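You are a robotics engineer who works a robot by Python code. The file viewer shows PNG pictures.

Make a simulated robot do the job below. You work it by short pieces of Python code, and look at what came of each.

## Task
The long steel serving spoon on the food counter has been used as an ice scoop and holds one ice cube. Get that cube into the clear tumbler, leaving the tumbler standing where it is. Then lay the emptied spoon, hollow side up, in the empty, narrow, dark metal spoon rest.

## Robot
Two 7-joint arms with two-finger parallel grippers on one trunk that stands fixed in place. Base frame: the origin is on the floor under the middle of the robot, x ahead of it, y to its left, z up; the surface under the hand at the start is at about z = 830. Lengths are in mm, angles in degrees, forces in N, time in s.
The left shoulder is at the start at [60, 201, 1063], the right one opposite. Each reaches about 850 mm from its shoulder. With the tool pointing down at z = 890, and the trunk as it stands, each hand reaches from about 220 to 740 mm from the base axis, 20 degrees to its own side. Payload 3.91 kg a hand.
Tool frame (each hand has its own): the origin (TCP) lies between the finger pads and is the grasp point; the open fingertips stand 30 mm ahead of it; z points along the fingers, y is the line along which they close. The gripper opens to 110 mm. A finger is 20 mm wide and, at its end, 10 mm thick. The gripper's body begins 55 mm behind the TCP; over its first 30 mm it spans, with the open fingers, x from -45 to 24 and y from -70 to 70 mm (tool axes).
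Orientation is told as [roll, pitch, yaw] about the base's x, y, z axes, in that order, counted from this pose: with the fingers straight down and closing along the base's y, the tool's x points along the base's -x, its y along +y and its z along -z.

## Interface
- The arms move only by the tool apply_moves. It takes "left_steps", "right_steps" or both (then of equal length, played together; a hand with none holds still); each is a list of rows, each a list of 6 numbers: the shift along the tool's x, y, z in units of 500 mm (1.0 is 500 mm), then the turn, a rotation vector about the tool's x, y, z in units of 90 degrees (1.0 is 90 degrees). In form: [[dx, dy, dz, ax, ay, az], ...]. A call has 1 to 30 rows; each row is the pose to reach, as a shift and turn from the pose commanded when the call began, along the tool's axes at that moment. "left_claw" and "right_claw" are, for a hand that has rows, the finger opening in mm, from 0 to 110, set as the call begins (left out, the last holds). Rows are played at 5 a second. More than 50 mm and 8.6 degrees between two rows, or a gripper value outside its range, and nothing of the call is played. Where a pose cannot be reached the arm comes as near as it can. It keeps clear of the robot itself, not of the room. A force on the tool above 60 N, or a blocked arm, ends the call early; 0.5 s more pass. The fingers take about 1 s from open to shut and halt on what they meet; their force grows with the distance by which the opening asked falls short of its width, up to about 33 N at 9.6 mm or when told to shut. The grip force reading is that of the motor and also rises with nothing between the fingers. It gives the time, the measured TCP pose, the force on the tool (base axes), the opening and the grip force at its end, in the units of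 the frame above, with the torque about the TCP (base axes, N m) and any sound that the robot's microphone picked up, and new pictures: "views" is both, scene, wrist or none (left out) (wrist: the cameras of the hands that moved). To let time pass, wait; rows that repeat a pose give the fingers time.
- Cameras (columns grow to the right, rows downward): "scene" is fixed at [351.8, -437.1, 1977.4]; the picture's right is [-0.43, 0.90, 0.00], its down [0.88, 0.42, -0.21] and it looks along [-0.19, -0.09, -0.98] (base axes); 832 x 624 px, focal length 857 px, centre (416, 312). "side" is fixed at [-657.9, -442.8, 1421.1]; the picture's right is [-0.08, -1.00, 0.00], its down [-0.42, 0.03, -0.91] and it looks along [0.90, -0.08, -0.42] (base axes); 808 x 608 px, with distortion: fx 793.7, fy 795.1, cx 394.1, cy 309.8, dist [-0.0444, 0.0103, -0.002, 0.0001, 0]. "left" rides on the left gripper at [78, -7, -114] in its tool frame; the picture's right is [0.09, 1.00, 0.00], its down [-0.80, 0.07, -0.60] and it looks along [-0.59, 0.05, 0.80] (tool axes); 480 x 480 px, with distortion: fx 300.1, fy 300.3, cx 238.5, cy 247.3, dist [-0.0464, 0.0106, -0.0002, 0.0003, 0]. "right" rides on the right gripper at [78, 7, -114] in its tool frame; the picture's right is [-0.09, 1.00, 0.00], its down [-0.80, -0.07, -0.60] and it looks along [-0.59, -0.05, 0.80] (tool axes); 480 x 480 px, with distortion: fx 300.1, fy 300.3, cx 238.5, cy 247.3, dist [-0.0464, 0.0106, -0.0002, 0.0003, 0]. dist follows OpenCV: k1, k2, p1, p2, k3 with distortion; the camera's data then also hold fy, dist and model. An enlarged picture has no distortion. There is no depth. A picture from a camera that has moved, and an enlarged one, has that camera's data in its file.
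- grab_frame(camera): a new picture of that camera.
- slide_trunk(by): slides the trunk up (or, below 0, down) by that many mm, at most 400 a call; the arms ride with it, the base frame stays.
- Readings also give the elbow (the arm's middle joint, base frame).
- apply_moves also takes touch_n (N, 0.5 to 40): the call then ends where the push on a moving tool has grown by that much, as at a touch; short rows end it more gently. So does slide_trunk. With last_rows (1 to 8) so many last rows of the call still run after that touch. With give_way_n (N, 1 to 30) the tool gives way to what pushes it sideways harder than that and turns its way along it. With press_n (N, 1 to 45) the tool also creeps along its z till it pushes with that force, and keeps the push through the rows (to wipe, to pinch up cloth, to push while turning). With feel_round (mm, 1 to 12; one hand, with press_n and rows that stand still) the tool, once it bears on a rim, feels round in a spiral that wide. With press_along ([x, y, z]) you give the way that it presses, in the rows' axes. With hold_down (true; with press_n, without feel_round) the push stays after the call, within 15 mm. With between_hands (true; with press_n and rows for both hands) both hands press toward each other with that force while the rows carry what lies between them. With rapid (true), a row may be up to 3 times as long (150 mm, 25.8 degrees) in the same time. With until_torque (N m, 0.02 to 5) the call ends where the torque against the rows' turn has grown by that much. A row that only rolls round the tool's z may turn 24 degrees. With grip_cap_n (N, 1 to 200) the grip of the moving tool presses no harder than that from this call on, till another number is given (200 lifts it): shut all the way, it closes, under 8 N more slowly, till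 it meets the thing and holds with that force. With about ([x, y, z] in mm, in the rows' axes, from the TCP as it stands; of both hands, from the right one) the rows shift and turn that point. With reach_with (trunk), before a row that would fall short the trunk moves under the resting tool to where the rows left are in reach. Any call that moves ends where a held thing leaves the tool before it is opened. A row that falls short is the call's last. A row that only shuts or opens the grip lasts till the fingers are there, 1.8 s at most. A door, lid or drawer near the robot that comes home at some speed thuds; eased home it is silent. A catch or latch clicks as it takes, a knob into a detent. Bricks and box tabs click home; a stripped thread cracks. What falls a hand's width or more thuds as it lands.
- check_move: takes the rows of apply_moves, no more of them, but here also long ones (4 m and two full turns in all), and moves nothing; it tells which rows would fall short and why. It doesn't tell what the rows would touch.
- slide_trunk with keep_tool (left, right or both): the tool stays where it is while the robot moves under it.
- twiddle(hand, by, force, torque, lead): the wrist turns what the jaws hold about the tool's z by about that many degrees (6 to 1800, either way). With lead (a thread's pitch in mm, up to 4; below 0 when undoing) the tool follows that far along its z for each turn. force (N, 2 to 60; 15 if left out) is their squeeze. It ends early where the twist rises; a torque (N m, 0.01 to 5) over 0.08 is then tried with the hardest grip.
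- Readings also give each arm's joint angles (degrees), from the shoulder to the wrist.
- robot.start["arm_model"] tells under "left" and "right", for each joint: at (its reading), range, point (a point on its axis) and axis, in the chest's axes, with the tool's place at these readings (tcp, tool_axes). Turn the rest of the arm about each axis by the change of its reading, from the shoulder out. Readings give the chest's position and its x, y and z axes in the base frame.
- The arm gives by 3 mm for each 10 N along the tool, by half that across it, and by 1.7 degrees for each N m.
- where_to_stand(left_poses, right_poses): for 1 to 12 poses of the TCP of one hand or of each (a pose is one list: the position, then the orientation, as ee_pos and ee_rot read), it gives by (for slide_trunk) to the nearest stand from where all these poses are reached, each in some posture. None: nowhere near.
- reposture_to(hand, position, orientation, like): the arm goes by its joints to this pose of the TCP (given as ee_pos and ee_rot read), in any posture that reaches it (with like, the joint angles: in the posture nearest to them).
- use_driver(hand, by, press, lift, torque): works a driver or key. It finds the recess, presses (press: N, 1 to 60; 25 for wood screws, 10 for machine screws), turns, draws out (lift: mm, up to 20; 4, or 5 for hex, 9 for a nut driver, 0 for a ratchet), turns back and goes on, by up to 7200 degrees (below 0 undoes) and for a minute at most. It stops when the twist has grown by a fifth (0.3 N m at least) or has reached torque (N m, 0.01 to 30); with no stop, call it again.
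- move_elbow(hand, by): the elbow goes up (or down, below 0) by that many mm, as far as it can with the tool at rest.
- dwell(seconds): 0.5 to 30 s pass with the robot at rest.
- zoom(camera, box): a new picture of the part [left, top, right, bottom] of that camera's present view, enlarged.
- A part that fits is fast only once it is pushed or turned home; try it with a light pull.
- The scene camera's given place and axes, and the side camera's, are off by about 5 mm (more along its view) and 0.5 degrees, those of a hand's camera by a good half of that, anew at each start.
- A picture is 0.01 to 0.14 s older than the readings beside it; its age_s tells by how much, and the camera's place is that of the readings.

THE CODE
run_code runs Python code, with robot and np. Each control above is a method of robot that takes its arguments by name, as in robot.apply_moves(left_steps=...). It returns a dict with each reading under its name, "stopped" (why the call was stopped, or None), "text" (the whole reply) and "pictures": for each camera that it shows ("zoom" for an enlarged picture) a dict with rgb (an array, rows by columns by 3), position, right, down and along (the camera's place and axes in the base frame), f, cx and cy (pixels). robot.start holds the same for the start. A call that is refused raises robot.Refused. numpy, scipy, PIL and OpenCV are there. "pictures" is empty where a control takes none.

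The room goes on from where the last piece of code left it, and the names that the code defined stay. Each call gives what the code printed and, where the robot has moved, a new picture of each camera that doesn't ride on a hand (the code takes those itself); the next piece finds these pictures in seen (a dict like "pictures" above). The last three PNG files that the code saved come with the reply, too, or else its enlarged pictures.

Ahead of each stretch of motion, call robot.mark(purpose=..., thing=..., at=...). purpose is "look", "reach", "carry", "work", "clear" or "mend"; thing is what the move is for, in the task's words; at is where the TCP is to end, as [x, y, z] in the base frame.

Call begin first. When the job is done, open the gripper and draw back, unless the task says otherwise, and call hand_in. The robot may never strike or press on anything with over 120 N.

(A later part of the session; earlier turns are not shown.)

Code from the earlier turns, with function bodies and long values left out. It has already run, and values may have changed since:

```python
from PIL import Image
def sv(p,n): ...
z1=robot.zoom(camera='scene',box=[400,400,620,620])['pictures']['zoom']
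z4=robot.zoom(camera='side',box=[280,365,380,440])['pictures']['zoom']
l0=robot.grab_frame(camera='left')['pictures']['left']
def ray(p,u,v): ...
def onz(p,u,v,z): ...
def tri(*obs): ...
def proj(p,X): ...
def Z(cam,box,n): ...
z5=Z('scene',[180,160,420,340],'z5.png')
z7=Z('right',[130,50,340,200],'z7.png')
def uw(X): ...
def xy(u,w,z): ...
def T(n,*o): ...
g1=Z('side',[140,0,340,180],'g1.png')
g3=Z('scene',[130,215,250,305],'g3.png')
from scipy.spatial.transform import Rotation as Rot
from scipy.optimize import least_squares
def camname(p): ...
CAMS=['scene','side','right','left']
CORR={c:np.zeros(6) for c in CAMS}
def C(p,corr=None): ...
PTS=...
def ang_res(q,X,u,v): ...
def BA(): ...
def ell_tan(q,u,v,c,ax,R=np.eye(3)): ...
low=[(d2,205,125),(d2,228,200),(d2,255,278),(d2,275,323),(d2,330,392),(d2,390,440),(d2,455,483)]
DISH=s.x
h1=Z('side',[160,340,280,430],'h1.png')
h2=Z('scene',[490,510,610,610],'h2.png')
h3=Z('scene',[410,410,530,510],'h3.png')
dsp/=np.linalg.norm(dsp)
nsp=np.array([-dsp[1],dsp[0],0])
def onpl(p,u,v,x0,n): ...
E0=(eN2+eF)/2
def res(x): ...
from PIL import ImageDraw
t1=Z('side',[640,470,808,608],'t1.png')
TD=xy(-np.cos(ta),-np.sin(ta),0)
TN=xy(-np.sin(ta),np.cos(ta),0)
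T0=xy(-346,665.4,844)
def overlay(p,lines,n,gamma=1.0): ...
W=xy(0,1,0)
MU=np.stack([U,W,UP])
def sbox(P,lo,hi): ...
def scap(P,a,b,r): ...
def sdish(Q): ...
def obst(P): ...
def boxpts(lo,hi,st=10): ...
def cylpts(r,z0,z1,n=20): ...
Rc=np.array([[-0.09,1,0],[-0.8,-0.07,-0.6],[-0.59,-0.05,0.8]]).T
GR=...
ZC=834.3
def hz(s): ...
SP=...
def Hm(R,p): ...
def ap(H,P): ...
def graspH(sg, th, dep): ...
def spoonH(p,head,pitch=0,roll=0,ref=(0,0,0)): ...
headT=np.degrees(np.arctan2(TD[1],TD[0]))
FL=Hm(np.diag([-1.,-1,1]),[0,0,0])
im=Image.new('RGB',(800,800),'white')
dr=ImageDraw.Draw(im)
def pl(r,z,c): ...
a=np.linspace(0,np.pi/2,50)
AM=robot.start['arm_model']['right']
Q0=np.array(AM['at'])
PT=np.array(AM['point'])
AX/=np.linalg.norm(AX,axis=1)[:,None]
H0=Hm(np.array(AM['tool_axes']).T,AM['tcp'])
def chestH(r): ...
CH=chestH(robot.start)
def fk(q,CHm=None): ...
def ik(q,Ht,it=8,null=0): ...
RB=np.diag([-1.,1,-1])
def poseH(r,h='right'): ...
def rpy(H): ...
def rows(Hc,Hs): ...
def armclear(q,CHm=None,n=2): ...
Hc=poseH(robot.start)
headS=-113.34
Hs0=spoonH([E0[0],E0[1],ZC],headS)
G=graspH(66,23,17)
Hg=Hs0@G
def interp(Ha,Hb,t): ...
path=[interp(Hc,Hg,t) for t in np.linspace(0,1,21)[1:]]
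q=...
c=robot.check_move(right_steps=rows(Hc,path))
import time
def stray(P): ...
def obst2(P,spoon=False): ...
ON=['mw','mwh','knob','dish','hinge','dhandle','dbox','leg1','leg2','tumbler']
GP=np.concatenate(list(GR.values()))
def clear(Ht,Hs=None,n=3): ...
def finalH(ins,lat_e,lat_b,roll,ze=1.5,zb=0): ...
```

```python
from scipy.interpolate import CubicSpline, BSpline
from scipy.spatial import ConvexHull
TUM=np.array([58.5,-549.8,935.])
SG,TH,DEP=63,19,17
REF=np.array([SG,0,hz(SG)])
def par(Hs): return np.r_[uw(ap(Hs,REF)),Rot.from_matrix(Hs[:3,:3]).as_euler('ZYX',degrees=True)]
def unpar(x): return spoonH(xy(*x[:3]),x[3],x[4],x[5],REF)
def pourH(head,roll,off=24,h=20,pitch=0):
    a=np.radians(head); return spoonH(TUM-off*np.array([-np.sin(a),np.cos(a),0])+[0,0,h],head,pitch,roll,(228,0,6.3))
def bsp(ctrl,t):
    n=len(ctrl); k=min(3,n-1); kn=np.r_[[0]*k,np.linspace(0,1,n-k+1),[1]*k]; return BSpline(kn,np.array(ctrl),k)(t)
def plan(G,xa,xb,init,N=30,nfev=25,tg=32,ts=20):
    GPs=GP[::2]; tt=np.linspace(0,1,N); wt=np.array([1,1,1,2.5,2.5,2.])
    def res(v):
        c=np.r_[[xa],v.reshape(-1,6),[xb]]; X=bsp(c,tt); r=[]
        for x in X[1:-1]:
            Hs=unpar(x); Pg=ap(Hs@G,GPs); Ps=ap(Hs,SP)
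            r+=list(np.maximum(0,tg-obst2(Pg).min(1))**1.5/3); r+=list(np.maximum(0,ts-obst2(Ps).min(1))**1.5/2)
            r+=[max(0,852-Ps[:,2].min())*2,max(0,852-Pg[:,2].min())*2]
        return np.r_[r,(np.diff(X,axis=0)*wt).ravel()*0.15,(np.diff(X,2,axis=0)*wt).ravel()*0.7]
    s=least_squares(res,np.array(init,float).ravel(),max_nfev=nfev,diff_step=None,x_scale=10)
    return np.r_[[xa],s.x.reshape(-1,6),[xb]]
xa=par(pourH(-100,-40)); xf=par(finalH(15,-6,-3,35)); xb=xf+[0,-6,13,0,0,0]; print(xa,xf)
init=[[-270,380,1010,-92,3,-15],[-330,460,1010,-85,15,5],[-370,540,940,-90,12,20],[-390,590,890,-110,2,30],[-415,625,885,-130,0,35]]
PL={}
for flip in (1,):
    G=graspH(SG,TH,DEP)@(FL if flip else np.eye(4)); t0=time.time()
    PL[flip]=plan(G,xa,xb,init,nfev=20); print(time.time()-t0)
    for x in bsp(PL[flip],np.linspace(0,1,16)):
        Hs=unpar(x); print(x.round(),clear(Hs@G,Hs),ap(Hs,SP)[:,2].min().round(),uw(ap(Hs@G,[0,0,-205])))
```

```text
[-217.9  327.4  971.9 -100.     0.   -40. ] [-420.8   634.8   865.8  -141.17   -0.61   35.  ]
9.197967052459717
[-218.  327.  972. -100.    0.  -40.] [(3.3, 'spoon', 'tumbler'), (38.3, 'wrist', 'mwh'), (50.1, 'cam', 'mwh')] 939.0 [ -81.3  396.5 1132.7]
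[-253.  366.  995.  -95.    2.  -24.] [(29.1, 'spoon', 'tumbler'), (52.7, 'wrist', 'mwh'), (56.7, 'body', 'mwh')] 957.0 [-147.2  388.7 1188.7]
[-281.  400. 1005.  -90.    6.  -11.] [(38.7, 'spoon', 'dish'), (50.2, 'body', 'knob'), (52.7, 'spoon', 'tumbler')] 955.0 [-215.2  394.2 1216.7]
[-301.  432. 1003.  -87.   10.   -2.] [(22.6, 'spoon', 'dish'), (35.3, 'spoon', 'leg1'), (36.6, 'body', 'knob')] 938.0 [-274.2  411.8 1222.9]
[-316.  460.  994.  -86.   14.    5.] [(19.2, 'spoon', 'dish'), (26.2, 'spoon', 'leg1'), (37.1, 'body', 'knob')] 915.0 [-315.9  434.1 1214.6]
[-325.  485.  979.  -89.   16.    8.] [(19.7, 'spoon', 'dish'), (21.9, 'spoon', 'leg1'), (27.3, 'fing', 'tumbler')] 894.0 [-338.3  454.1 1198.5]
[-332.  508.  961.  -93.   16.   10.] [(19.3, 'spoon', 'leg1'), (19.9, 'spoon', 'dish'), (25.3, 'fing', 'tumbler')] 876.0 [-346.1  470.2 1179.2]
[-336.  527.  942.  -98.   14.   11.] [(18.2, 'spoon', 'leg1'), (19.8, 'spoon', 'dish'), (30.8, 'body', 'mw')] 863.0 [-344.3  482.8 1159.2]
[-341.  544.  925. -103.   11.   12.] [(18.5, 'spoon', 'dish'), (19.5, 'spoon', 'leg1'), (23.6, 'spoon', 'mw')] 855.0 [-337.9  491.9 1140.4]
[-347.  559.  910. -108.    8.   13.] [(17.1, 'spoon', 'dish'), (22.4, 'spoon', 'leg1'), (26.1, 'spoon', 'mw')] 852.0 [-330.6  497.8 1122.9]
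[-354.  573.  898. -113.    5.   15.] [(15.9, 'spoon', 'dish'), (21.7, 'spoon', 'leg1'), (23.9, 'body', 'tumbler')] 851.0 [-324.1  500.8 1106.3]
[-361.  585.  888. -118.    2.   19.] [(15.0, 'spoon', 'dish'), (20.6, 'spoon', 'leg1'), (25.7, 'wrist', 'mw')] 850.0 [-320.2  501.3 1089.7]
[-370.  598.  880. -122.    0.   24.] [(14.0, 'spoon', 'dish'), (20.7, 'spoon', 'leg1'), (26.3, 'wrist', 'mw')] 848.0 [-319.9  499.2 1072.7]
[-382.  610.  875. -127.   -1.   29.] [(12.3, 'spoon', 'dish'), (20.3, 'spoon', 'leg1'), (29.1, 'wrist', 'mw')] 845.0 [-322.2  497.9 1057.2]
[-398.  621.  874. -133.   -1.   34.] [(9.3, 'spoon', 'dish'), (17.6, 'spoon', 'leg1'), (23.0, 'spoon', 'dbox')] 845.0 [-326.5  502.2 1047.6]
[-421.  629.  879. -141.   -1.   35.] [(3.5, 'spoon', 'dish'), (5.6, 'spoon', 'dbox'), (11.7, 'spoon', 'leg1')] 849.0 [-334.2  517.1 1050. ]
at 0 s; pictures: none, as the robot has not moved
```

```python
G=graspH(SG,TH,DEP)@FL; Hg=Hs0@G; x0=par(Hs0); print(x0,Hg[:3,3],rpy(Hg))
xp=par(pourH(-131,4,h=24)); print(xp)
carry=[x0,x0+[0,0,18,0,0,3],[50,415,890,-122,0,4],[20,392,930,-131,0,4],[-50,388,990,-131,0,4],[-120,388,988,-131,0,4],xp]
full=[interp(Hc,Hg,t) for t in np.linspace(0,1,5)[1:]]+[unpar(x)@G for x in bsp(carry,np.linspace(0,1,10)[1:])]+[pourH(-131+31*t,4-44*t,h=24-2*t)@G for t in (.25,.5,.75,1)]+[unpar(x)@G for x in bsp(PL[1],np.linspace(0,1,13)[1:])]
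q=Q0
for H in full:
    q=ik(q,H,15); print(q.round(),uw(fk(q)[1][3]).round(),clear(H,H@np.linalg.inv(G),n=1),armclear(q,n=1))
c=robot.check_move(right_steps=rows(Hc,full)); print(c['text'])
```

```text
[  63.8   439.5   862.6  -113.34    0.      0.  ] [ 358.06 -260.58  878.71] [-0.   19.   66.66]
[-184.6  393.1  981.  -131.    -0.     4. ]
[ 23.  -9.  17. 108. -21.  83. -19.] [-202.  217. 1383.] [(23.6, 'body', 'mw')] [(115.3, 'wr6', 'mw')]
[ 21.   1.  20. 116. -30.  72. -21.] [-179.  274. 1379.] [(27.1, 'body', 'mw')] [(56.9, 'wr6', 'mw')]
[ 18.  16.  21. 121. -43.  63. -19.] [-135.  348. 1358.] [(1.2, 'spoon', 'mwh')] [(49.2, 'wr6', 'mw')]
[ 14.  34.  18. 120. -59.  58. -16.] [ -70.  413. 1311.] [(-5.9, 'spoon', 'mw')] [(63.6, 'wr6', 'mw')]
[ 13.  30.  19. 123. -59.  59. -13.] [ -80.  398. 1325.] [(6.3, 'spoon', 'mw')] [(76.4, 'wr6', 'mw')]
[ 12.  27.  19. 125. -56.  59.  -9.] [ -89.  386. 1335.] [(29.5, 'spoon', 'mwh')] [(87.2, 'wr6', 'mw')]
[ 12.  23.  20. 127. -53.  60.  -6.] [-102.  372. 1345.] [(27.3, 'spoon', 'mwh')] [(95.2, 'wr6', 'mw')]
[ 13.  18.  21. 129. -49.  62.  -7.] [-122.  352. 1357.] [(37.9, 'spoon', 'mwh')] [(100.7, 'wr6', 'mw')]
[ 15.  11.  21. 131. -44.  64. -11.] [-148.  321. 1369.] [(58.0, 'spoon', 'mwh')] [(104.3, 'wr6', 'mw')]
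[ 18.   2.  21. 133. -41.  66. -19.] [-176.  278. 1379.] [(56.1, 'spoon', 'tumbler')] [(107.1, 'wr6', 'mw')]
[ 21.  -7.  18. 136. -39.  66. -29.] [-199.  230. 1383.] [(31.9, 'spoon', 'tumbler')] [(110.7, 'wr6', 'mw')]
[ 26. -15.  11. 138. -40.  64. -41.] [-210.  183. 1382.] [(22.8, 'spoon', 'tumbler')] [(85.2, 'wr6', 'mwh')]
[ 32. -22.  -3. 139. -45.  57. -58.] [-207.  144. 1381.] [(16.8, 'spoon', 'tumbler')] [(68.4, 'wr6', 'mwh')]
[ 30. -19.  -5. 138. -43.  64. -70.] [-208.  160. 1382.] [(15.7, 'spoon', 'tumbler')] [(56.0, 'wr6', 'mwh')]
[ 30. -15.  -6. 137. -43.  69. -78.] [-205.  182. 1384.] [(12.4, 'spoon', 'tumbler')] [(41.8, 'wr6', 'mwh')]
[ 29. -10.  -5. 138. -45.  74. -84.] [-199.  210. 1385.] [(8.7, 'spoon', 'tumbler')] [(31.2, 'wr6', 'mwh')]
[ 28.  -5.  -4. 140. -49.  78. -86.] [-190.  243. 1384.] [(5.3, 'spoon', 'tumbler')] [(35.2, 'wr6', 'mwh')]
[  32.  -23.  -15.  135.  -51.   66. -112.] [-207.  139. 1380.] [(35.1, 'spoon', 'tumbler')] [(70.8, 'wr6', 'mwh')]
[  28.  -24.  -33.  124.  -40.   56. -137.] [-218.  131. 1375.] [(28.5, 'spoon', 'dish')] [(94.8, 'wr6', 'mw')]
[  18.  -18.  -52.  114.  -23.   53. -156.] [-226.  172. 1376.] [(19.4, 'spoon', 'dish')] [(69.1, 'wr6', 'mw')]
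[   4.   -8.  -75.  108.   -4.   50. -169.] [-211.  233. 1378.] [(19.7, 'spoon', 'dish')] [(66.8, 'wr6', 'mw')]
[ -29.  -12. -105.  105.   -9.   46. -159.] [-245.  246. 1362.] [(19.1, 'spoon', 'leg1')] [(61.5, 'wr6', 'mw')]
[ -43.  -15. -115.  105.  -17.   39. -144.] [-266.  259. 1348.] [(18.7, 'spoon', 'leg1')] [(51.1, 'wr6', 'mw')]
[ -53.  -17. -124.  106.  -25.   32. -131.] [-274.  275. 1339.] [(18.0, 'spoon', 'dish')] [(40.8, 'wr6', 'mw')]
[ -63.  -18. -134.  107.  -34.   23. -116.] [-274.  292. 1333.] [(15.9, 'spoon', 'dish')] [(28.2, 'wr6', 'mw')]
[ -74.  -19. -147.  108.  -44.   14.  -99.] [-268.  312. 1328.] [(14.9, 'spoon', 'dish')] [(21.0, 'wr6', 'mw')]
[ -93.  -19. -172.  108.  -54.    1.  -80.] [-246.  342. 1324.] [(12.5, 'spoon', 'dish')] [(24.9, 'wr6', 'mw')]
[-115.  -23. -199.  107.  -45.   -9.  -75.] [-215.  380. 1315.] [(10.7, 'spoon', 'dish')] [(26.4, 'wr6', 'mw')]
[-120.  -25. -205.  103.  -36.   -7.  -73.] [-206.  394. 1307.] [(3.5, 'spoon', 'dish')] [(20.0, 'fore', 'mw')]
every row is in reach
at 0 s; pictures: scene, side
```

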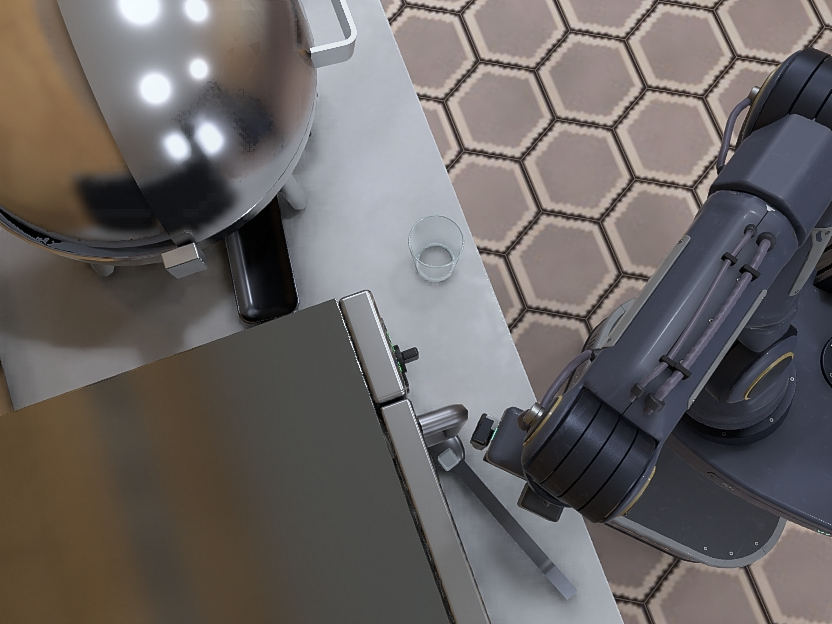

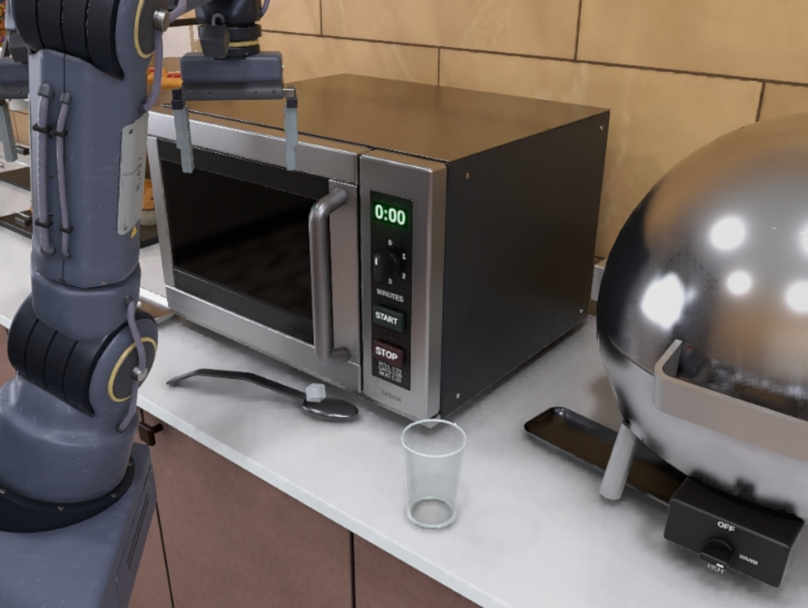

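```python
print('door bottom',[uw(onpl(C(z4),*uv,xy(0,w_,0),W)) for w_ in (534,538) for uv in [(635,222),(400,115),(690,245)]])
print('door top',[uw(onz(C(z1),*uv,1190)) for uv in [(135,5),(215,235),(358,620)]])
LOG=[]
def show(r):
    for k in ('stopped','time','right_ee_pos','right_ee_rot','right_ft_force','right_moment','right_width','right_gripper_force','right_joint angles','right_elbow','chest position'): print(k,r.get(k))
    ex=[k for k in r if k not in robot.start]; print({k:r[k] for k in ex})
    print('arm',armclear(r['right_joint angles'],chestH(r)))
def go(Hs,**kw):
    global Hc,last
    last=robot.apply_moves(right_steps=rows(Hc,Hs),**kw); LOG.append(last)
    Hc=Hs[-1] if not last['stopped'] else poseH(last)
    show(last); Hmz=poseH(last); print('err',Hmz[:3,3]-Hs[-1][:3,3],np.degrees(Rot.from_matrix(Hmz[:3,:3]@Hs[-1][:3,:3].T).as_rotvec())); return last
def ss(n): t=np.linspace(0,1,n+1)[1:]; return t*t*(3-2*t)
def mj(n): t=np.linspace(0,1,n+1)[1:]; return t**3*(10-15*t+6*t*t)
Hpre=Hg@Hm(np.eye(3),[0,0,-40])
pa=Hc[:3,3]; pb=Hpre[:3,3]
ctrl=[pa,pa*0.67+pb*0.33-W*25,pb-Hpre[:3,2]*90,pb]
path=[]
for t in ss(14):
    H=interp(Hc,Hpre,t);H[:3,3]=bsp(ctrl,t);path.append(H)
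print([clear(H,n=1)[0][0] for H in path])
robot.mark(purpose='reach',thing='long steel serving spoon',at=Hg[:3,3].round().tolist())
r=go(path,right_claw=44,views='wrist')
w1=r['pictures']['right']; sv(w1,'w1.png')
w1z=Z('right',[120,80,360,320],'w1z.png')
```

```text
door bottom [array([-143.3,  534. ,  865.4]), array([-88.8, 534. , 865.9]), array([-155.7,  534. ,  865.6]), array([-139.6,  538. ,  862.1]), array([-84.7, 538. , 862.6]), array([-152. ,  538. ,  862.4])]
door top [array([-140.3,  535.7, 1190. ]), array([ -63.2,  536.4, 1190. ]), array([  60.2,  534.9, 1190. ])]
[58.5, 58.7, 46.0, 36.8, 38.7, 41.7, 44.4, 46.9, 47.9, 45.2, 43.2, 41.8, 41.1, 40.8]
stopped None
time 3.9
right_ee_pos [363.3, -249.6, 917.1]
right_ee_rot [-0.1, 18.9, 66.5]
right_ft_force [1.0, -0.5, 0.0]
right_moment [-0.01, -0.03, -0.01]
right_width 44.0
right_gripper_force 0.0
right_joint angles [14.0, 29.0, 23.4, 119.1, -53.9, 64.1, -19.1]
right_elbow [219.6, -339.6, 1326.7]
chest position [2.6, -0.6, 1062.3]
{"right joints allow a turn about the tool's z of": [300.0, -160.0]}
arm [(70.3, 'wr6', 'mw'), (82.6, 'fore', 'mw')]
err [ 0.08 -0.98  0.57] [ 0.05 -0.13 -0.13]
at 4 s; pictures: scene, side, w1.png, w1z.png
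```

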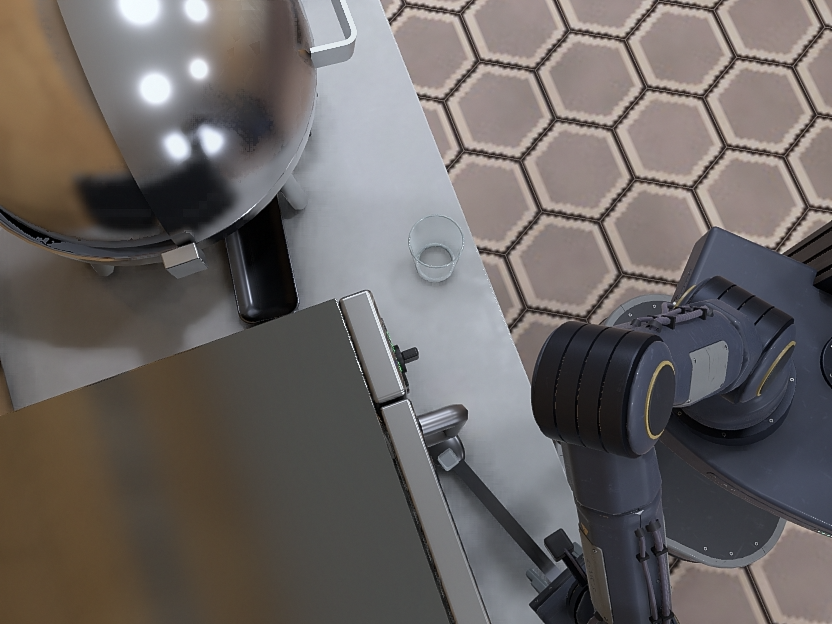

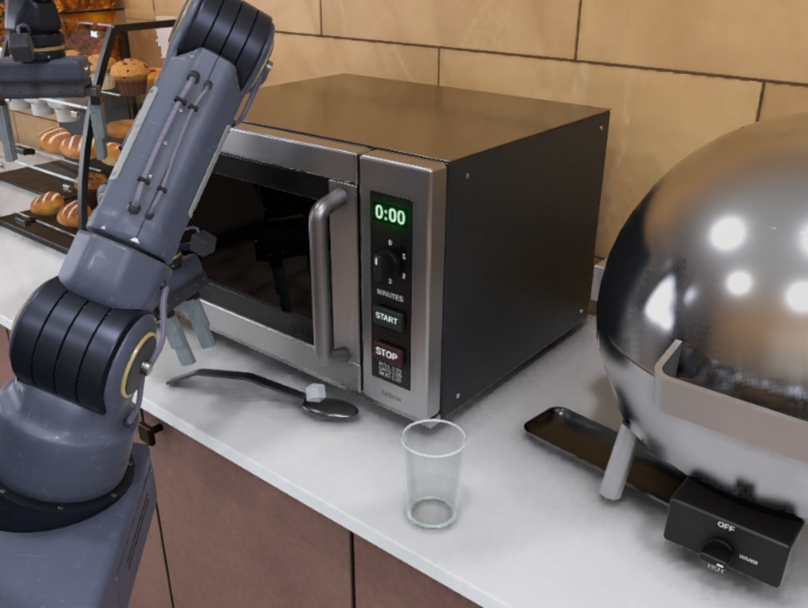

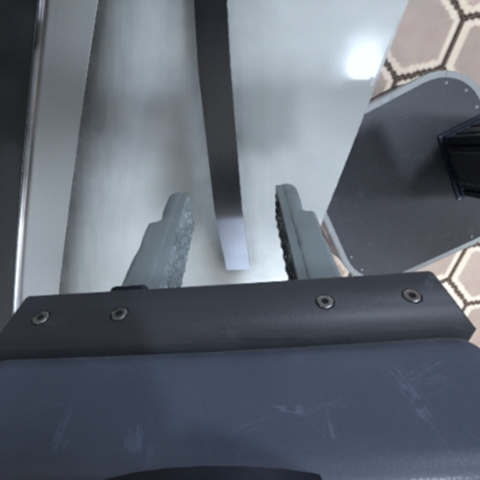

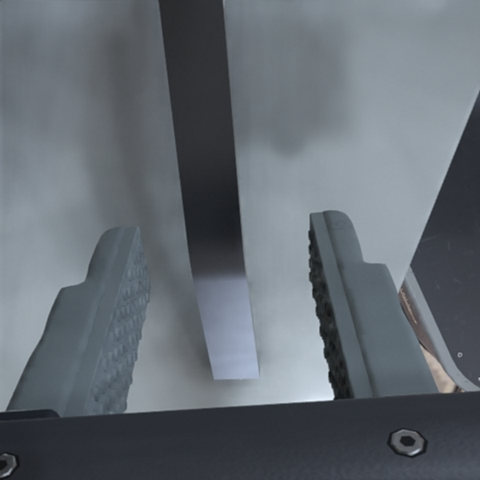

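```python
Hm1=poseH(r); Hi=np.linalg.inv(Hm1)
PTS['endN'].append((w1z,259.5,377.5)); PTS['endF'].append((w1z,213.5,379.5))
BA()
for q_ in (w1z,C(w1z)):
    print('fingers',[ap(Hi,onpl(q_,*uv,ap(Hm1,[0,0,30]),Hm1[:3,2])) for uv in [(138,227),(309,213)]])
g=np.asarray(w1['rgb']).astype(float).mean(2)
def edges(row,lo,hi):
    a=g[row-1:row+2].mean(0); d=np.diff(a); i=lo+np.argmin(d[lo:hi]); j=lo+np.argmax(d[lo:hi])
    f=lambda k:(np.abs(d[k-2:k+3])*(np.arange(k-2,k+3)+.5)).sum()/np.abs(d[k-2:k+3]).sum()
    return f(i),f(j)
for row in (5,40,80,120,150,180,200):
    out=[]
    for u in edges(row,190 if row<170 else 203,260):
        z=865
        for k in range(4):
            X=onz(C(w1),u,row,z); s_=(X-E0)@dsp; z=ZC+hz(s_)+2
        out.append(ap(np.linalg.inv(Hs0),X))
    print(row,out[0],out[1],'mid in tool',ap(Hi@Hs0,(out[0]+out[1])/2))
```

```text
scene [ 1.47  3.15  1.44 -0.21 -0.23  0.16]
side [-2.02 -1.72 10.06 -0.21  0.43  0.26]
right [ 2.55  0.95  0.77 -0.16  0.13 -0.07]
left [-0.64  0.96  1.25 -0.07 -0.03 -0.04]
cube [ 297.6 -420.2  855. ] [0.3, 0.4, 0.3] uw [-86.7 507.6 855. ]
endN [ 375.8 -202.7  837.1] [0.6, 0.4, 0.7, 0.2, 0.6] uw [122.4 409.1 837.1]
endF [ 391.7 -209.9  838.7] [0.8, 0.7, 0.4, 0.5] uw [128.6 425.4 838.7]
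neckN [ 290.1 -402.6  849.8] [0.4, 1.4, 1.0] uw [-79.5 489.8 849.8]
tt [  60.8 -549.4  932.7] [0.1, 0.1] uw [-345.5  431.5  932.7]
tb [  60.5 -548.9  831.8] [0.3, 0.3] uw [-345.4  430.9  831.8]
mwc [ 223.9 -582.4 1190.4] [0.6, 0.6] uw [-253.5  570.1 1190.4]
dh [ -39.  -755.2 1091.6] [0.1, 0.1] uw [-561.6  506.4 1091.6]
[0.16 0.72 0.71]
[ 0.06 -0.15  0.15]
[ 0.11 -0.72 -0.69]
fingers [array([ 11.4 , -23.68,  30.  ]), array([11.36, 21.66, 30.  ])]
fingers [array([  9.41, -21.01,  30.  ]), array([ 9.45, 24.37, 30.  ])]
5 [158.25  11.4   29.85] [156.36  -5.73  30.23] mid in tool [88.86 -2.54 86.19]
40 [140.74  11.89  33.41] [138.92  -5.45  33.78] mid in tool [73.48 -2.89 77.17]
80 [120.94  12.31  35.38] [119.32  -5.11  35.24] mid in tool [55.4  -3.23 69.17]
120 [100.74  12.43  33.62] [99.18 -4.94 33.49] mid in tool [35.75 -3.33 64.3 ]
150 [84.46 12.42 32.2 ] [82.95 -4.89 32.07] mid in tool [19.9  -3.31 60.37]
180 [67.06 12.4  30.69] [65.61 -4.75 30.56] mid in tool [ 2.98 -3.33 56.18]
200 [54.77 12.5  29.62] [53.34 -4.74 29.49] mid in tool [-8.98 -3.35 53.21]
at 4 s; pictures: none, as the robot has not moved
```

```python
f1=Z('side',[150,300,260,400],'f1.png')
f2=Z('scene',[490,510,610,610],'f2.png')
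f3=Z('right',[160,150,310,300],'f3.png')
```

```text
at 4 s; pictures: f1.png, f2.png, f3.png
```

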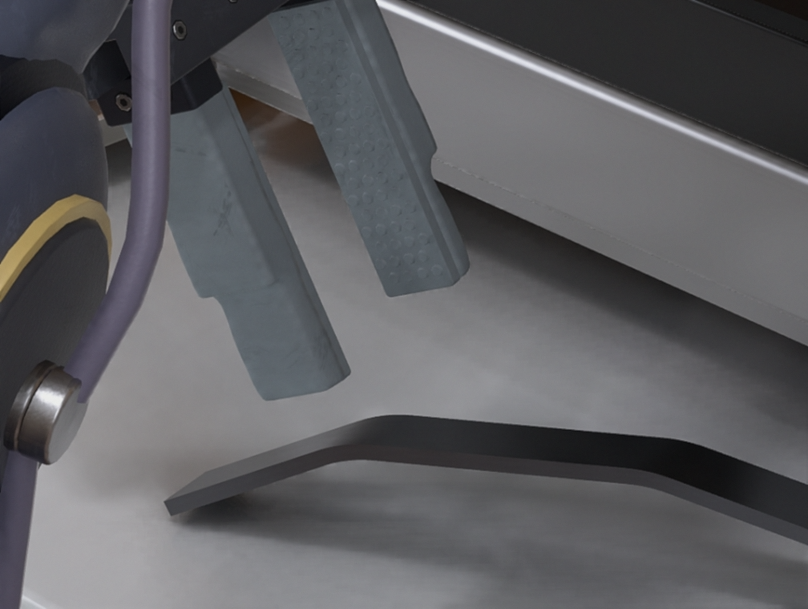

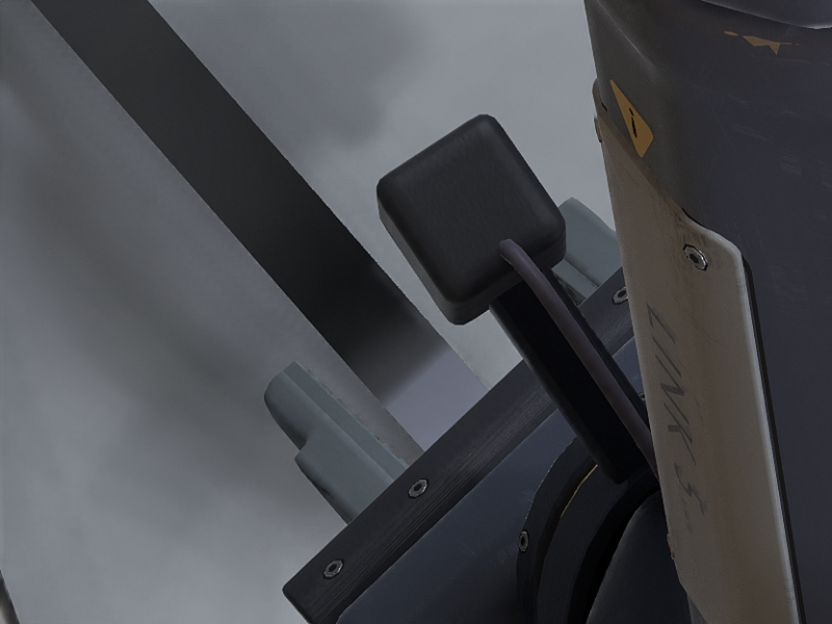

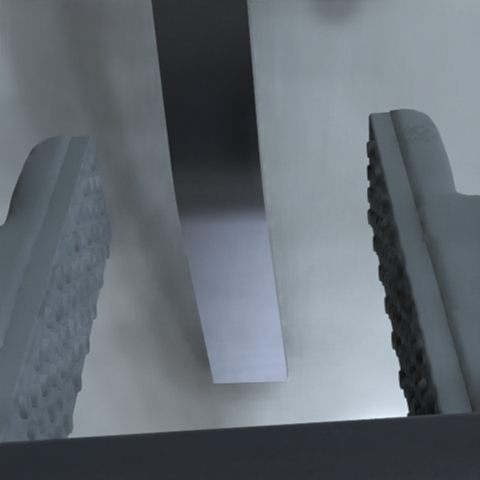

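```python
Hst=poseH(robot.start)
def toolobs(y):
    sx,sz,a,b,fx,fy,fz=y
    return [(Hm1,[sx,-a,sz],w1,41,317.6,.15),(Hm1,[sx,-b,sz],w1,119.6,314,.15),(Hm1,[sx,b,sz],w1,324,301.6,.15),(Hm1,[sx,a,sz],w1,412,296,.15),
     (Hst,[sx,a,sz],g1,240,314,.8),(Hst,[sx,b,sz],g1,303,313,.8),(Hst,[sx,-b,sz],g1,457,311,.8),(Hst,[sx,-a,sz],g1,520,310,.8),
     (Hm1,[sx,-a,sz],f2,333,569,.6),(Hm1,[sx,-b,sz],f2,418,488,.6),(Hm1,[sx,b,sz],f2,621,296,.6),
     (Hm1,[fx,-fy,fz],f3,91,136,.25),(Hm1,[fx,fy,fz],f3,370,114,.25),(Hm1,[fx,-fy,fz],f2,297,362,.5),
     (Hm1,[fx,-fy,fz],f1,452,285,.5),(Hm1,[-fx,-fy,fz],f1,388,297,.5),(Hm1,[fx,fy,fz],f1,351,375,.5)]
PTS['endN']=[(h2,589,502),(h1,41,289),(z7,450,294),(l0,149.5,35),(f3,287,380)]
PTS['endF']=[(h2,525,562),(z7,438,319),(l0,145,49),(f3,213.5,383),(f1,210,471)]
def BA():
    names=list(PTS); y0=np.array([24,-63.5,48,26.5,9.5,22.5,29.5])
    x0=np.concatenate([np.zeros(24),y0]+[tri(*PTS[n])[0] for n in names])
    def res(x):
        corr={c:x[6*i:6*i+6] for i,c in enumerate(CAMS)}
        r=list((x[24:31]-y0)/[1.5,3,3,3,.7,.7,.7])
        for c in CAMS:
            s=1 if c in('scene','side') else .55
            r+=list(corr[c]/(np.array([3.5,3.5,6,.33,.33,.33])*s))
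        for i,n in enumerate(names):
            X=x[31+3*i:34+3*i]
            for p,u,v in PTS[n]: r+=list(ang_res(C(p,corr),X,u,v)/(0.3 if p is f3 else 0.8))
        for H,X,p,u,v,sg in toolobs(x[24:31]): r+=list(ang_res(C(p,corr),ap(H,X),u,v)/sg)
        return np.array(r)
    s=least_squares(res,x0); print(s.x[24:31],np.abs(s.fun).max())
    for i,c in enumerate(CAMS): CORR[c]=s.x[6*i:6*i+6]; print(c,CORR[c])
    for n in names: T(n,*[(C(p),u,v) for p,u,v in PTS[n]])
    print([round(np.linalg.norm(ang_res(C(p),ap(H,X),u,v)),2) for H,X,p,u,v,sg in toolobs(s.x[24:31])])
BA()
eN2=tri(*[(C(p),u,v) for p,u,v in PTS['endN']])[0]; eF=tri(*[(C(p),u,v) for p,u,v in PTS['endF']])[0]
nN=onz(C(h3),368,303,eN2[2]+13); d_=nN-onz(C(h2),589,502,eN2[2]); print('heading',np.degrees(np.arctan2(d_[1],d_[0])))
for nm,p,uv in [('end top',h1,(41,289)),('end bot',h1,(48,303)),('b2 top',h1,(250,225)),('b2 bot',h1,(250,241)),('mid bot',h1,(400,254)),('b1 top',h1,(565,252)),('neck top',z4,(195,279))]:
    X=onpl(C(p),*uv,eN2,nsp); print(nm,round((X-eN2)@dsp,1),round(X[2],1))
ZC2=(eN2[2]+eF[2])/2-4.2
for row in (5,40,80,120,150,180,200):
    out=[]
    for u in edges(row,190 if row<170 else 203,260):
        z=865
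        for k in range(4):
            X=onz(C(w1),u,row,z); s_=(X-(eN2+eF)/2)@dsp; z=ZC2+hz(s_)+2
        out.append(X)
    print(row,np.linalg.norm(out[0]-out[1]).round(1),'mid in tool',ap(Hi,(out[0]+out[1])/2))
print(ap(Hi,(eN2+eF)/2))
```

```text
[ 23.53 -63.71  45.53  24.84   9.53  22.75  29.65] 1.9440654955692929
scene [ 2.35  3.54 -2.1  -0.23 -0.33  0.2 ]
side [-2.34  1.79  8.78  0.03  0.48  0.12]
right [ 0.36  0.54  0.82 -0.35  0.3  -0.08]
left [-0.52  1.69  2.8  -0.14 -0.01 -0.05]
cube [ 299.1 -421.   855. ] [0.4, 0.3, 0.6] uw [-86.2 509.2 855. ]
endN [ 377.6 -202.7  836.2] [0.0, 0.5, 1.1, 0.3, 0.5] uw [123.7 410.3 836.2]
endF [ 394.1 -209.9  835.7] [0.2, 0.6, 0.4, 0.3, 0.3] uw [130.2 427.1 835.7]
neckN [ 291.6 -403.3  849.7] [0.7, 1.4, 0.7] uw [-79.  491.4 849.7]
tt [  61.5 -550.2  932.3] [0.0, 0.0] uw [-345.6  432.5  932.3]
tb [  61.3 -549.9  831.3] [0.4, 0.4] uw [-345.5  432.2  831.3]
mwc [ 224.9 -582.8 1190.9] [0.7, 0.7] uw [-253.1  571.1 1190.9]
dh [ -39.  -756.3 1091.7] [0.1, 0.1] uw [-562.4  507.2 1091.7]
[np.float64(0.1), np.float64(0.03), np.float64(0.05), np.float64(0.09), np.float64(0.18), np.float64(0.11), np.float64(0.56), np.float64(0.62), np.float64(0.09), np.float64(0.15), np.float64(0.17), np.float64(0.16), np.float64(0.18), np.float64(0.12), np.float64(0.4), np.float64(0.24), np.float64(0.43)]
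heading -113.3617386040928
end top -0.4 836.4
end bot 0.9 833.2
b2 top 54.2 862.0
b2 bot 53.8 858.0
mid bot 90.1 861.3
b1 top 129.5 868.8
neck top 220.1 850.6
5 17.5 mid in tool [88.81 -4.55 89.85]
40 17.7 mid in tool [73.2  -4.9  80.69]
80 17.7 mid in tool [54.98 -5.14 71.38]
120 17.6 mid in tool [35.12 -5.21 66.46]
150 17.6 mid in tool [19.09 -5.17 62.49]
180 17.4 mid in tool [ 1.96 -5.18 58.24]
200 17.5 mid in tool [-10.15  -5.19  55.24]
[-72.36  -3.31  61.01]
at 4 s; pictures: none, as the robot has not moved
```

```python
rr=robot.grab_frame(camera='right'); print(rr['text']); w2=rr['pictures']['right']
for p in (w1,f3,w2): print(p['position'],p['along']*100,p['right']*100,p['age_s'])
g=np.asarray(w2['rgb']).astype(float).mean(2)
for row in (5,40,80,120,150,180,200):
    out=[]
    for u in edges(row,190 if row<170 else 203,260):
        z=865
        for k in range(4):
            X=onz(C(w2),u,row,z); s_=(X-(eN2+eF)/2)@dsp; z=ZC2+hz(s_)+2
        out.append(X)
    print(row,np.round(edges(row,190 if row<170 else 203,260),1),np.linalg.norm(out[0]-out[1]).round(1),'mid in tool',ap(Hi,(out[0]+out[1])/2))
g=np.asarray(f3['rgb']).astype(float).mean(2)
for row in (5,60,120,160):
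    out=[]
    for u in edges(row,130,300):
        z=865
        for k in range(4):
            X=onz(C(f3),u,row,z); s_=(X-(eN2+eF)/2)@dsp; z=ZC2+hz(s_)+2
        out.append(X)
    print(row,np.round(edges(row,130,300),1),proj(C(w2),out).ravel(),np.linalg.norm(out[0]-out[1]).round(1),'mid in tool',ap(Hi,(out[0]+out[1])/2))
Image.fromarray(np.asarray(w2['rgb'])[160:340,20:440]).resize((1680,720),Image.BICUBIC).save('w2c.png')
```

```text
taken
[ 340.1 -280.9 1049.3] [ 16.89  25.43 -95.23] [-87.99  47.42  -2.96] 0.132
[ 340.1 -280.9 1049.3] [ 16.89  25.43 -95.23] [-87.99  47.42  -2.96] 0.132
[ 340.1 -280.9 1049.3] [ 16.89  25.43 -95.23] [-87.99  47.42  -2.96] 0.132
5 [193.9 226.5] 17.5 mid in tool [88.81 -4.54 89.85]
40 [195.8 228.6] 17.7 mid in tool [73.2  -4.9  80.69]
80 [198.8 231.2] 17.7 mid in tool [54.98 -5.16 71.38]
120 [203.4 234.4] 17.6 mid in tool [35.12 -5.18 66.46]
150 [207.  236.8] 17.5 mid in tool [19.09 -5.17 62.49]
180 [210.6 239.1] 17.4 mid in tool [ 1.96 -5.17 58.24]
200 [212.8 240.8] 17.5 mid in tool [-10.15  -5.21  55.24]
5 [151.6 246.8] [207.36 151.2  237.18 151.16] 17.6 mid in tool [18.44 -5.05 62.32]
60 [158.1 251.4] [209.34 168.32 238.61 168.29] 17.6 mid in tool [ 8.78 -5.05 59.93]
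120 [165.3 256.3] [211.55 187.08 240.15 187.05] 17.6 mid in tool [-2.25 -5.04 57.2 ]
160 [169.9 259.6] [212.99 199.62 241.18 199.6 ] 17.6 mid in tool [-9.91 -5.05 55.3 ]
at 4 s; pictures: w2c.png
```

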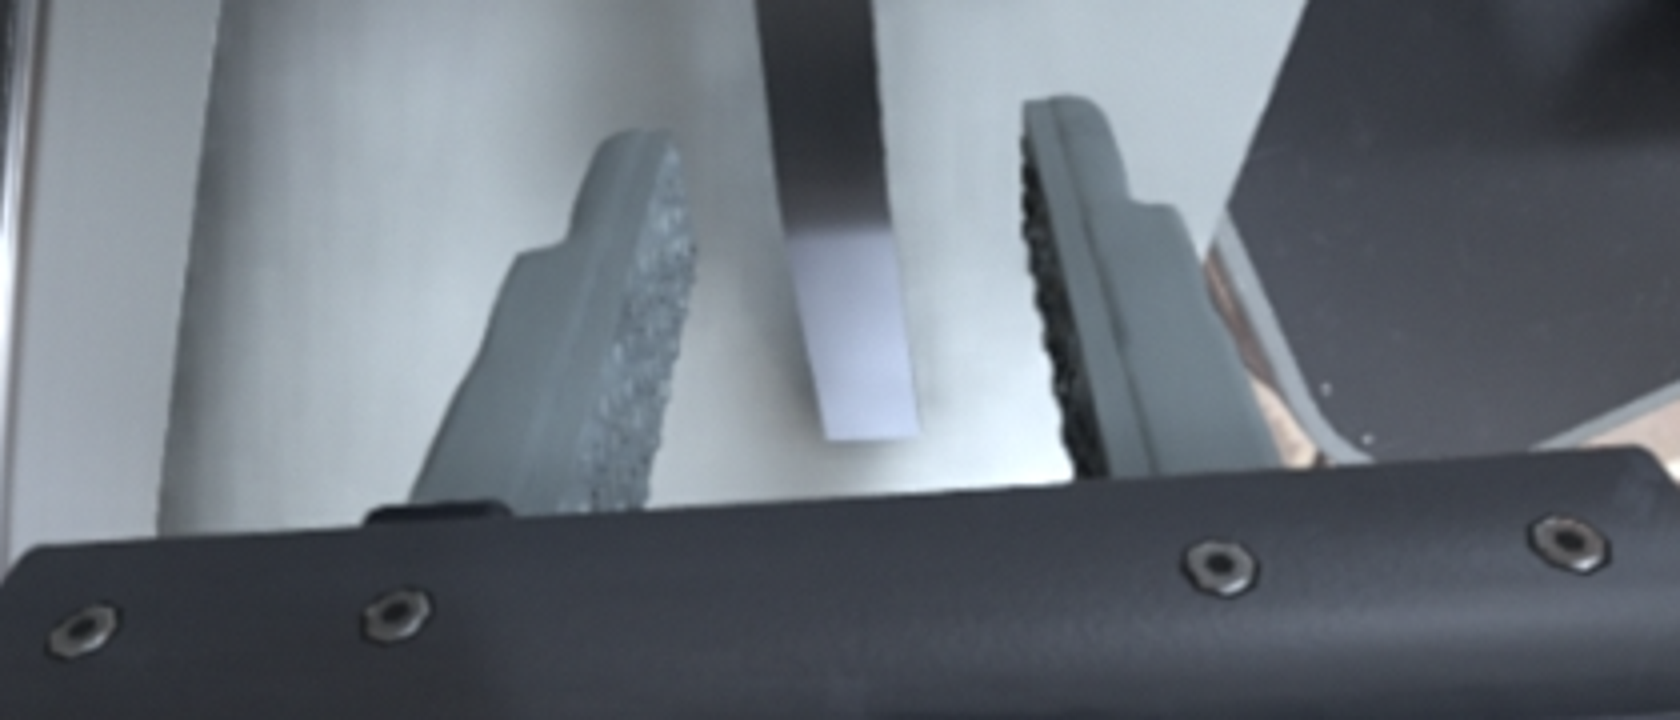

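```python
M=np.array([(88.8,-4.45,89.9),(73.2,-4.8,80.7),(55,-5.05,71.4),(35.1,-5.1,66.5),(19,-5.07,62.5),(2,-5.05,58.2),(-10,-5.07,55.3),(-72.4,-3.3,61)])
Mw=ap(Hm1,M); E1=(eN2+eF)/2
A=np.c_[np.ones(8),(Mw-E1)@dsp,Mw[:,2]-ZC2]; co=np.linalg.lstsq(A,(Mw-E1)@nsp,rcond=None)[0]; print(co[0],np.degrees(co[1:]),A@co-(Mw-E1)@nsp,ZC2)
Hs0=spoonH(np.r_[E1[:2],ZC2]+nsp*co[0]+[0,0,.4],headS+np.degrees(co[1]),0,-np.degrees(co[2]))
Hg=Hs0@G; print(Hg[:3,3],rpy(Hg),clear(Hg),ap(Hg,GP)[:,2].min())
Hcmd=Hg.copy(); Hcmd[:3,3]+=Hc[:3,3]-Hm1[:3,3]
robot.mark(purpose='reach',thing='long steel serving spoon',at=Hg[:3,3].round().tolist())
path=[]
lat=Hc[:3,1]*((Hcmd[:3,3]-Hc[:3,3])@Hc[:3,1])
for t in ss(6):
    H=interp(Hc,Hcmd,t); H[:3,3]+=lat*(min(1,2*t)-t); path.append(H)
r=go(path,right_claw=30,views='wrist')
f4=Z('right',[160,150,310,300],'f4.png')
Hm2=poseH(r); Hi2=np.linalg.inv(Hm2)
g=np.asarray(f4['rgb']).astype(float).mean(2)
```

```text
-0.3118319952134433 [-0.43  4.39] [-0.03 -0.    0.08 -0.01 -0.   -0.   -0.05  0.02] 831.75
[ 365.52 -260.14  876.43] [ 4.64 18.94 67.74] [(26.8, 'body', 'mw'), (50.4, 'cam', 'mw'), (51.3, 'wrist', 'mw')] 843.4435333356707
stopped None
time 5.3
right_ee_pos [364.7, -260.0, 877.4]
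right_ee_rot [4.2, 19.1, 67.4]
right_ft_force [0.8, -0.3, 0.1]
right_moment [0.0, 0.04, 0.03]
right_width 29.7
right_gripper_force 0.0
right_joint angles [16.2, 35.7, 20.4, 116.8, -55.9, 61.5, -20.3]
right_elbow [250.7, -346.8, 1301.9]
chest position [2.8, -0.7, 1062.3]
{"right joints allow a turn about the tool's z of": [300.0, -160.0]}
arm [(49.0, 'wr6', 'mw'), (57.7, 'fore', 'mw')]
err [-0.74 -0.84  1.55] [-0.31 -0.33 -0.2 ]
at 5 s; pictures: scene, side, f4.png
```

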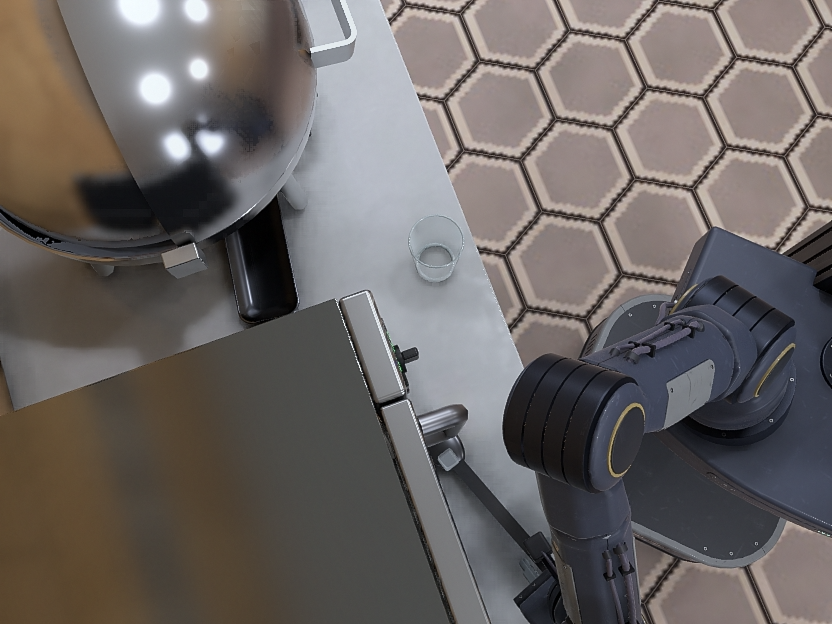

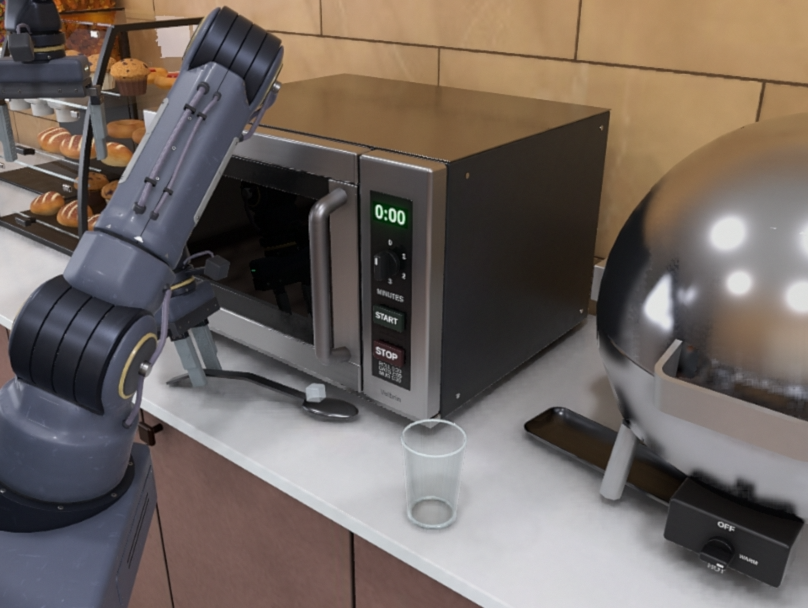

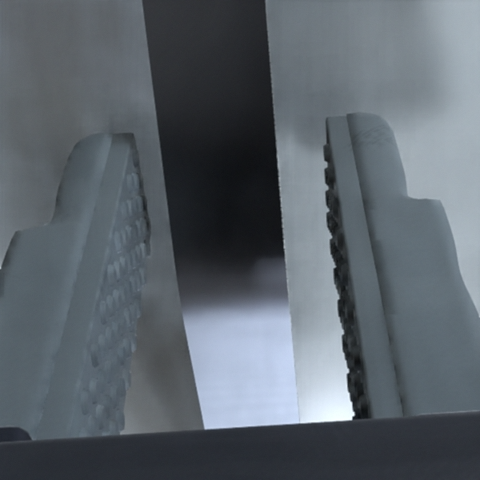

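```python
w3=robot.grab_frame(camera='right')['pictures']['right']
g=np.asarray(w3['rgb']).astype(float).mean(2)
for row,lo,hi in ((5,170,250),(40,175,250),(80,180,255),(120,185,255),(150,190,255),(180,195,256),(205,206,255)):
    out=[]
    for u in edges(row,lo,hi):
        z=865
        for k in range(4):
            X=onz(C(w3),u,row,z); s_=(X-E1)@dsp; z=ZC2+hz(s_)+2.3
        out.append(X)
    print(row,np.round(edges(row,lo,hi),1),np.linalg.norm(out[0]-out[1]).round(1),'mid in tool',ap(Hi2,(out[0]+out[1])/2))
print('fingers',[ap(Hi2,onpl(C(f4),*uv,ap(Hm2,[0,0,29.65]),Hm2[:3,2])) for uv in [(133,133),(327,117)]])
print(ap(Hi2@Hs0,[[63,0,hz(63)],[128,0,hz(128)],[253,0,6]]))
f5=Z('side',[150,300,390,480],'f5.png')
```

```text
5 [189.2 231.3] 17.4 mid in tool [86.16 -2.74 45.23]
40 [191.9 233.7] 17.4 mid in tool [74.03 -2.79 38.03]
80 [195.6 237. ] 17.4 mid in tool [59.87 -2.65 30.85]
120 [200.5 239.8] 17.3 mid in tool [44.49 -2.66 26.97]
150 [204.  242.3] 17.4 mid in tool [32.1  -2.62 23.85]
180 [207.8 244.8] 17.4 mid in tool [18.87 -2.52 20.52]
205 [210.8 246.4] 17.3 mid in tool [ 7.11 -2.55 17.55]
fingers [array([  9.8 , -16.72,  29.65]), array([ 9.92, 14.74, 29.65])]
[[ -0.53  -0.77  17.8 ]
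 [ 62.73  -1.05  33.75]
 [171.65  -1.3  101.17]]
at 5 s; pictures: f5.png
```

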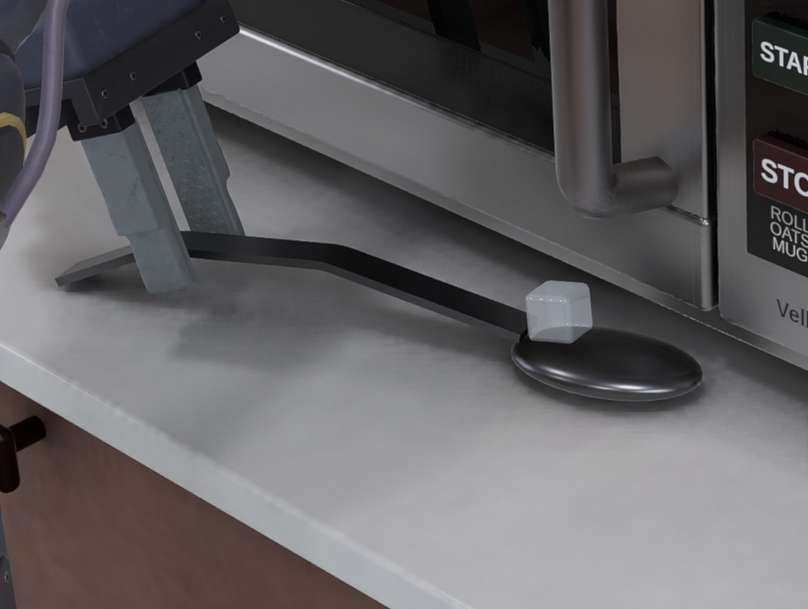

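```python
F0=np.mean([x['right_ft_force'] for x in LOG],0); M0=np.mean([x['right_moment'] for x in LOG],0)
Ht=Hc@Hm(np.eye(3),[0,-1.5,0])
robot.mark(purpose='reach',thing='long steel serving spoon',at=Ht[:3,3].round().tolist())
r=go([Ht]*4,right_claw=0,grip_cap_n=6)
f6=Z('right',[160,150,310,300],'f6.png')
f7=Z('side',[280,365,380,440],'f7.png')
```

```text
stopped None
time 6.7
right_ee_pos [365.5, -260.4, 876.9]
right_ee_rot [4.5, 18.9, 67.6]
right_ft_force [0.1, 0.4, -0.3]
right_moment [0.01, 0.0, -0.01]
right_width 14.4
right_gripper_force 0.1
right_joint angles [16.4, 35.9, 20.4, 116.2, -55.5, 61.8, -21.0]
right_elbow [249.0, -346.7, 1300.8]
chest position [2.7, -0.7, 1062.3]
{'left_mean force': [0.05, -0.02, -0.19], 'right_mean force': [0.01, -0.06, 0.02], "right joints allow a turn about the tool's z of": [300.0, -160.0]}
arm [(46.0, 'wr6', 'mw'), (55.8, 'fore', 'mw')]
err [-1.31 -0.63  1.16] [-0.01 -0.14 -0.1 ]
at 7 s; pictures: scene, side, f6.png, f7.png
```

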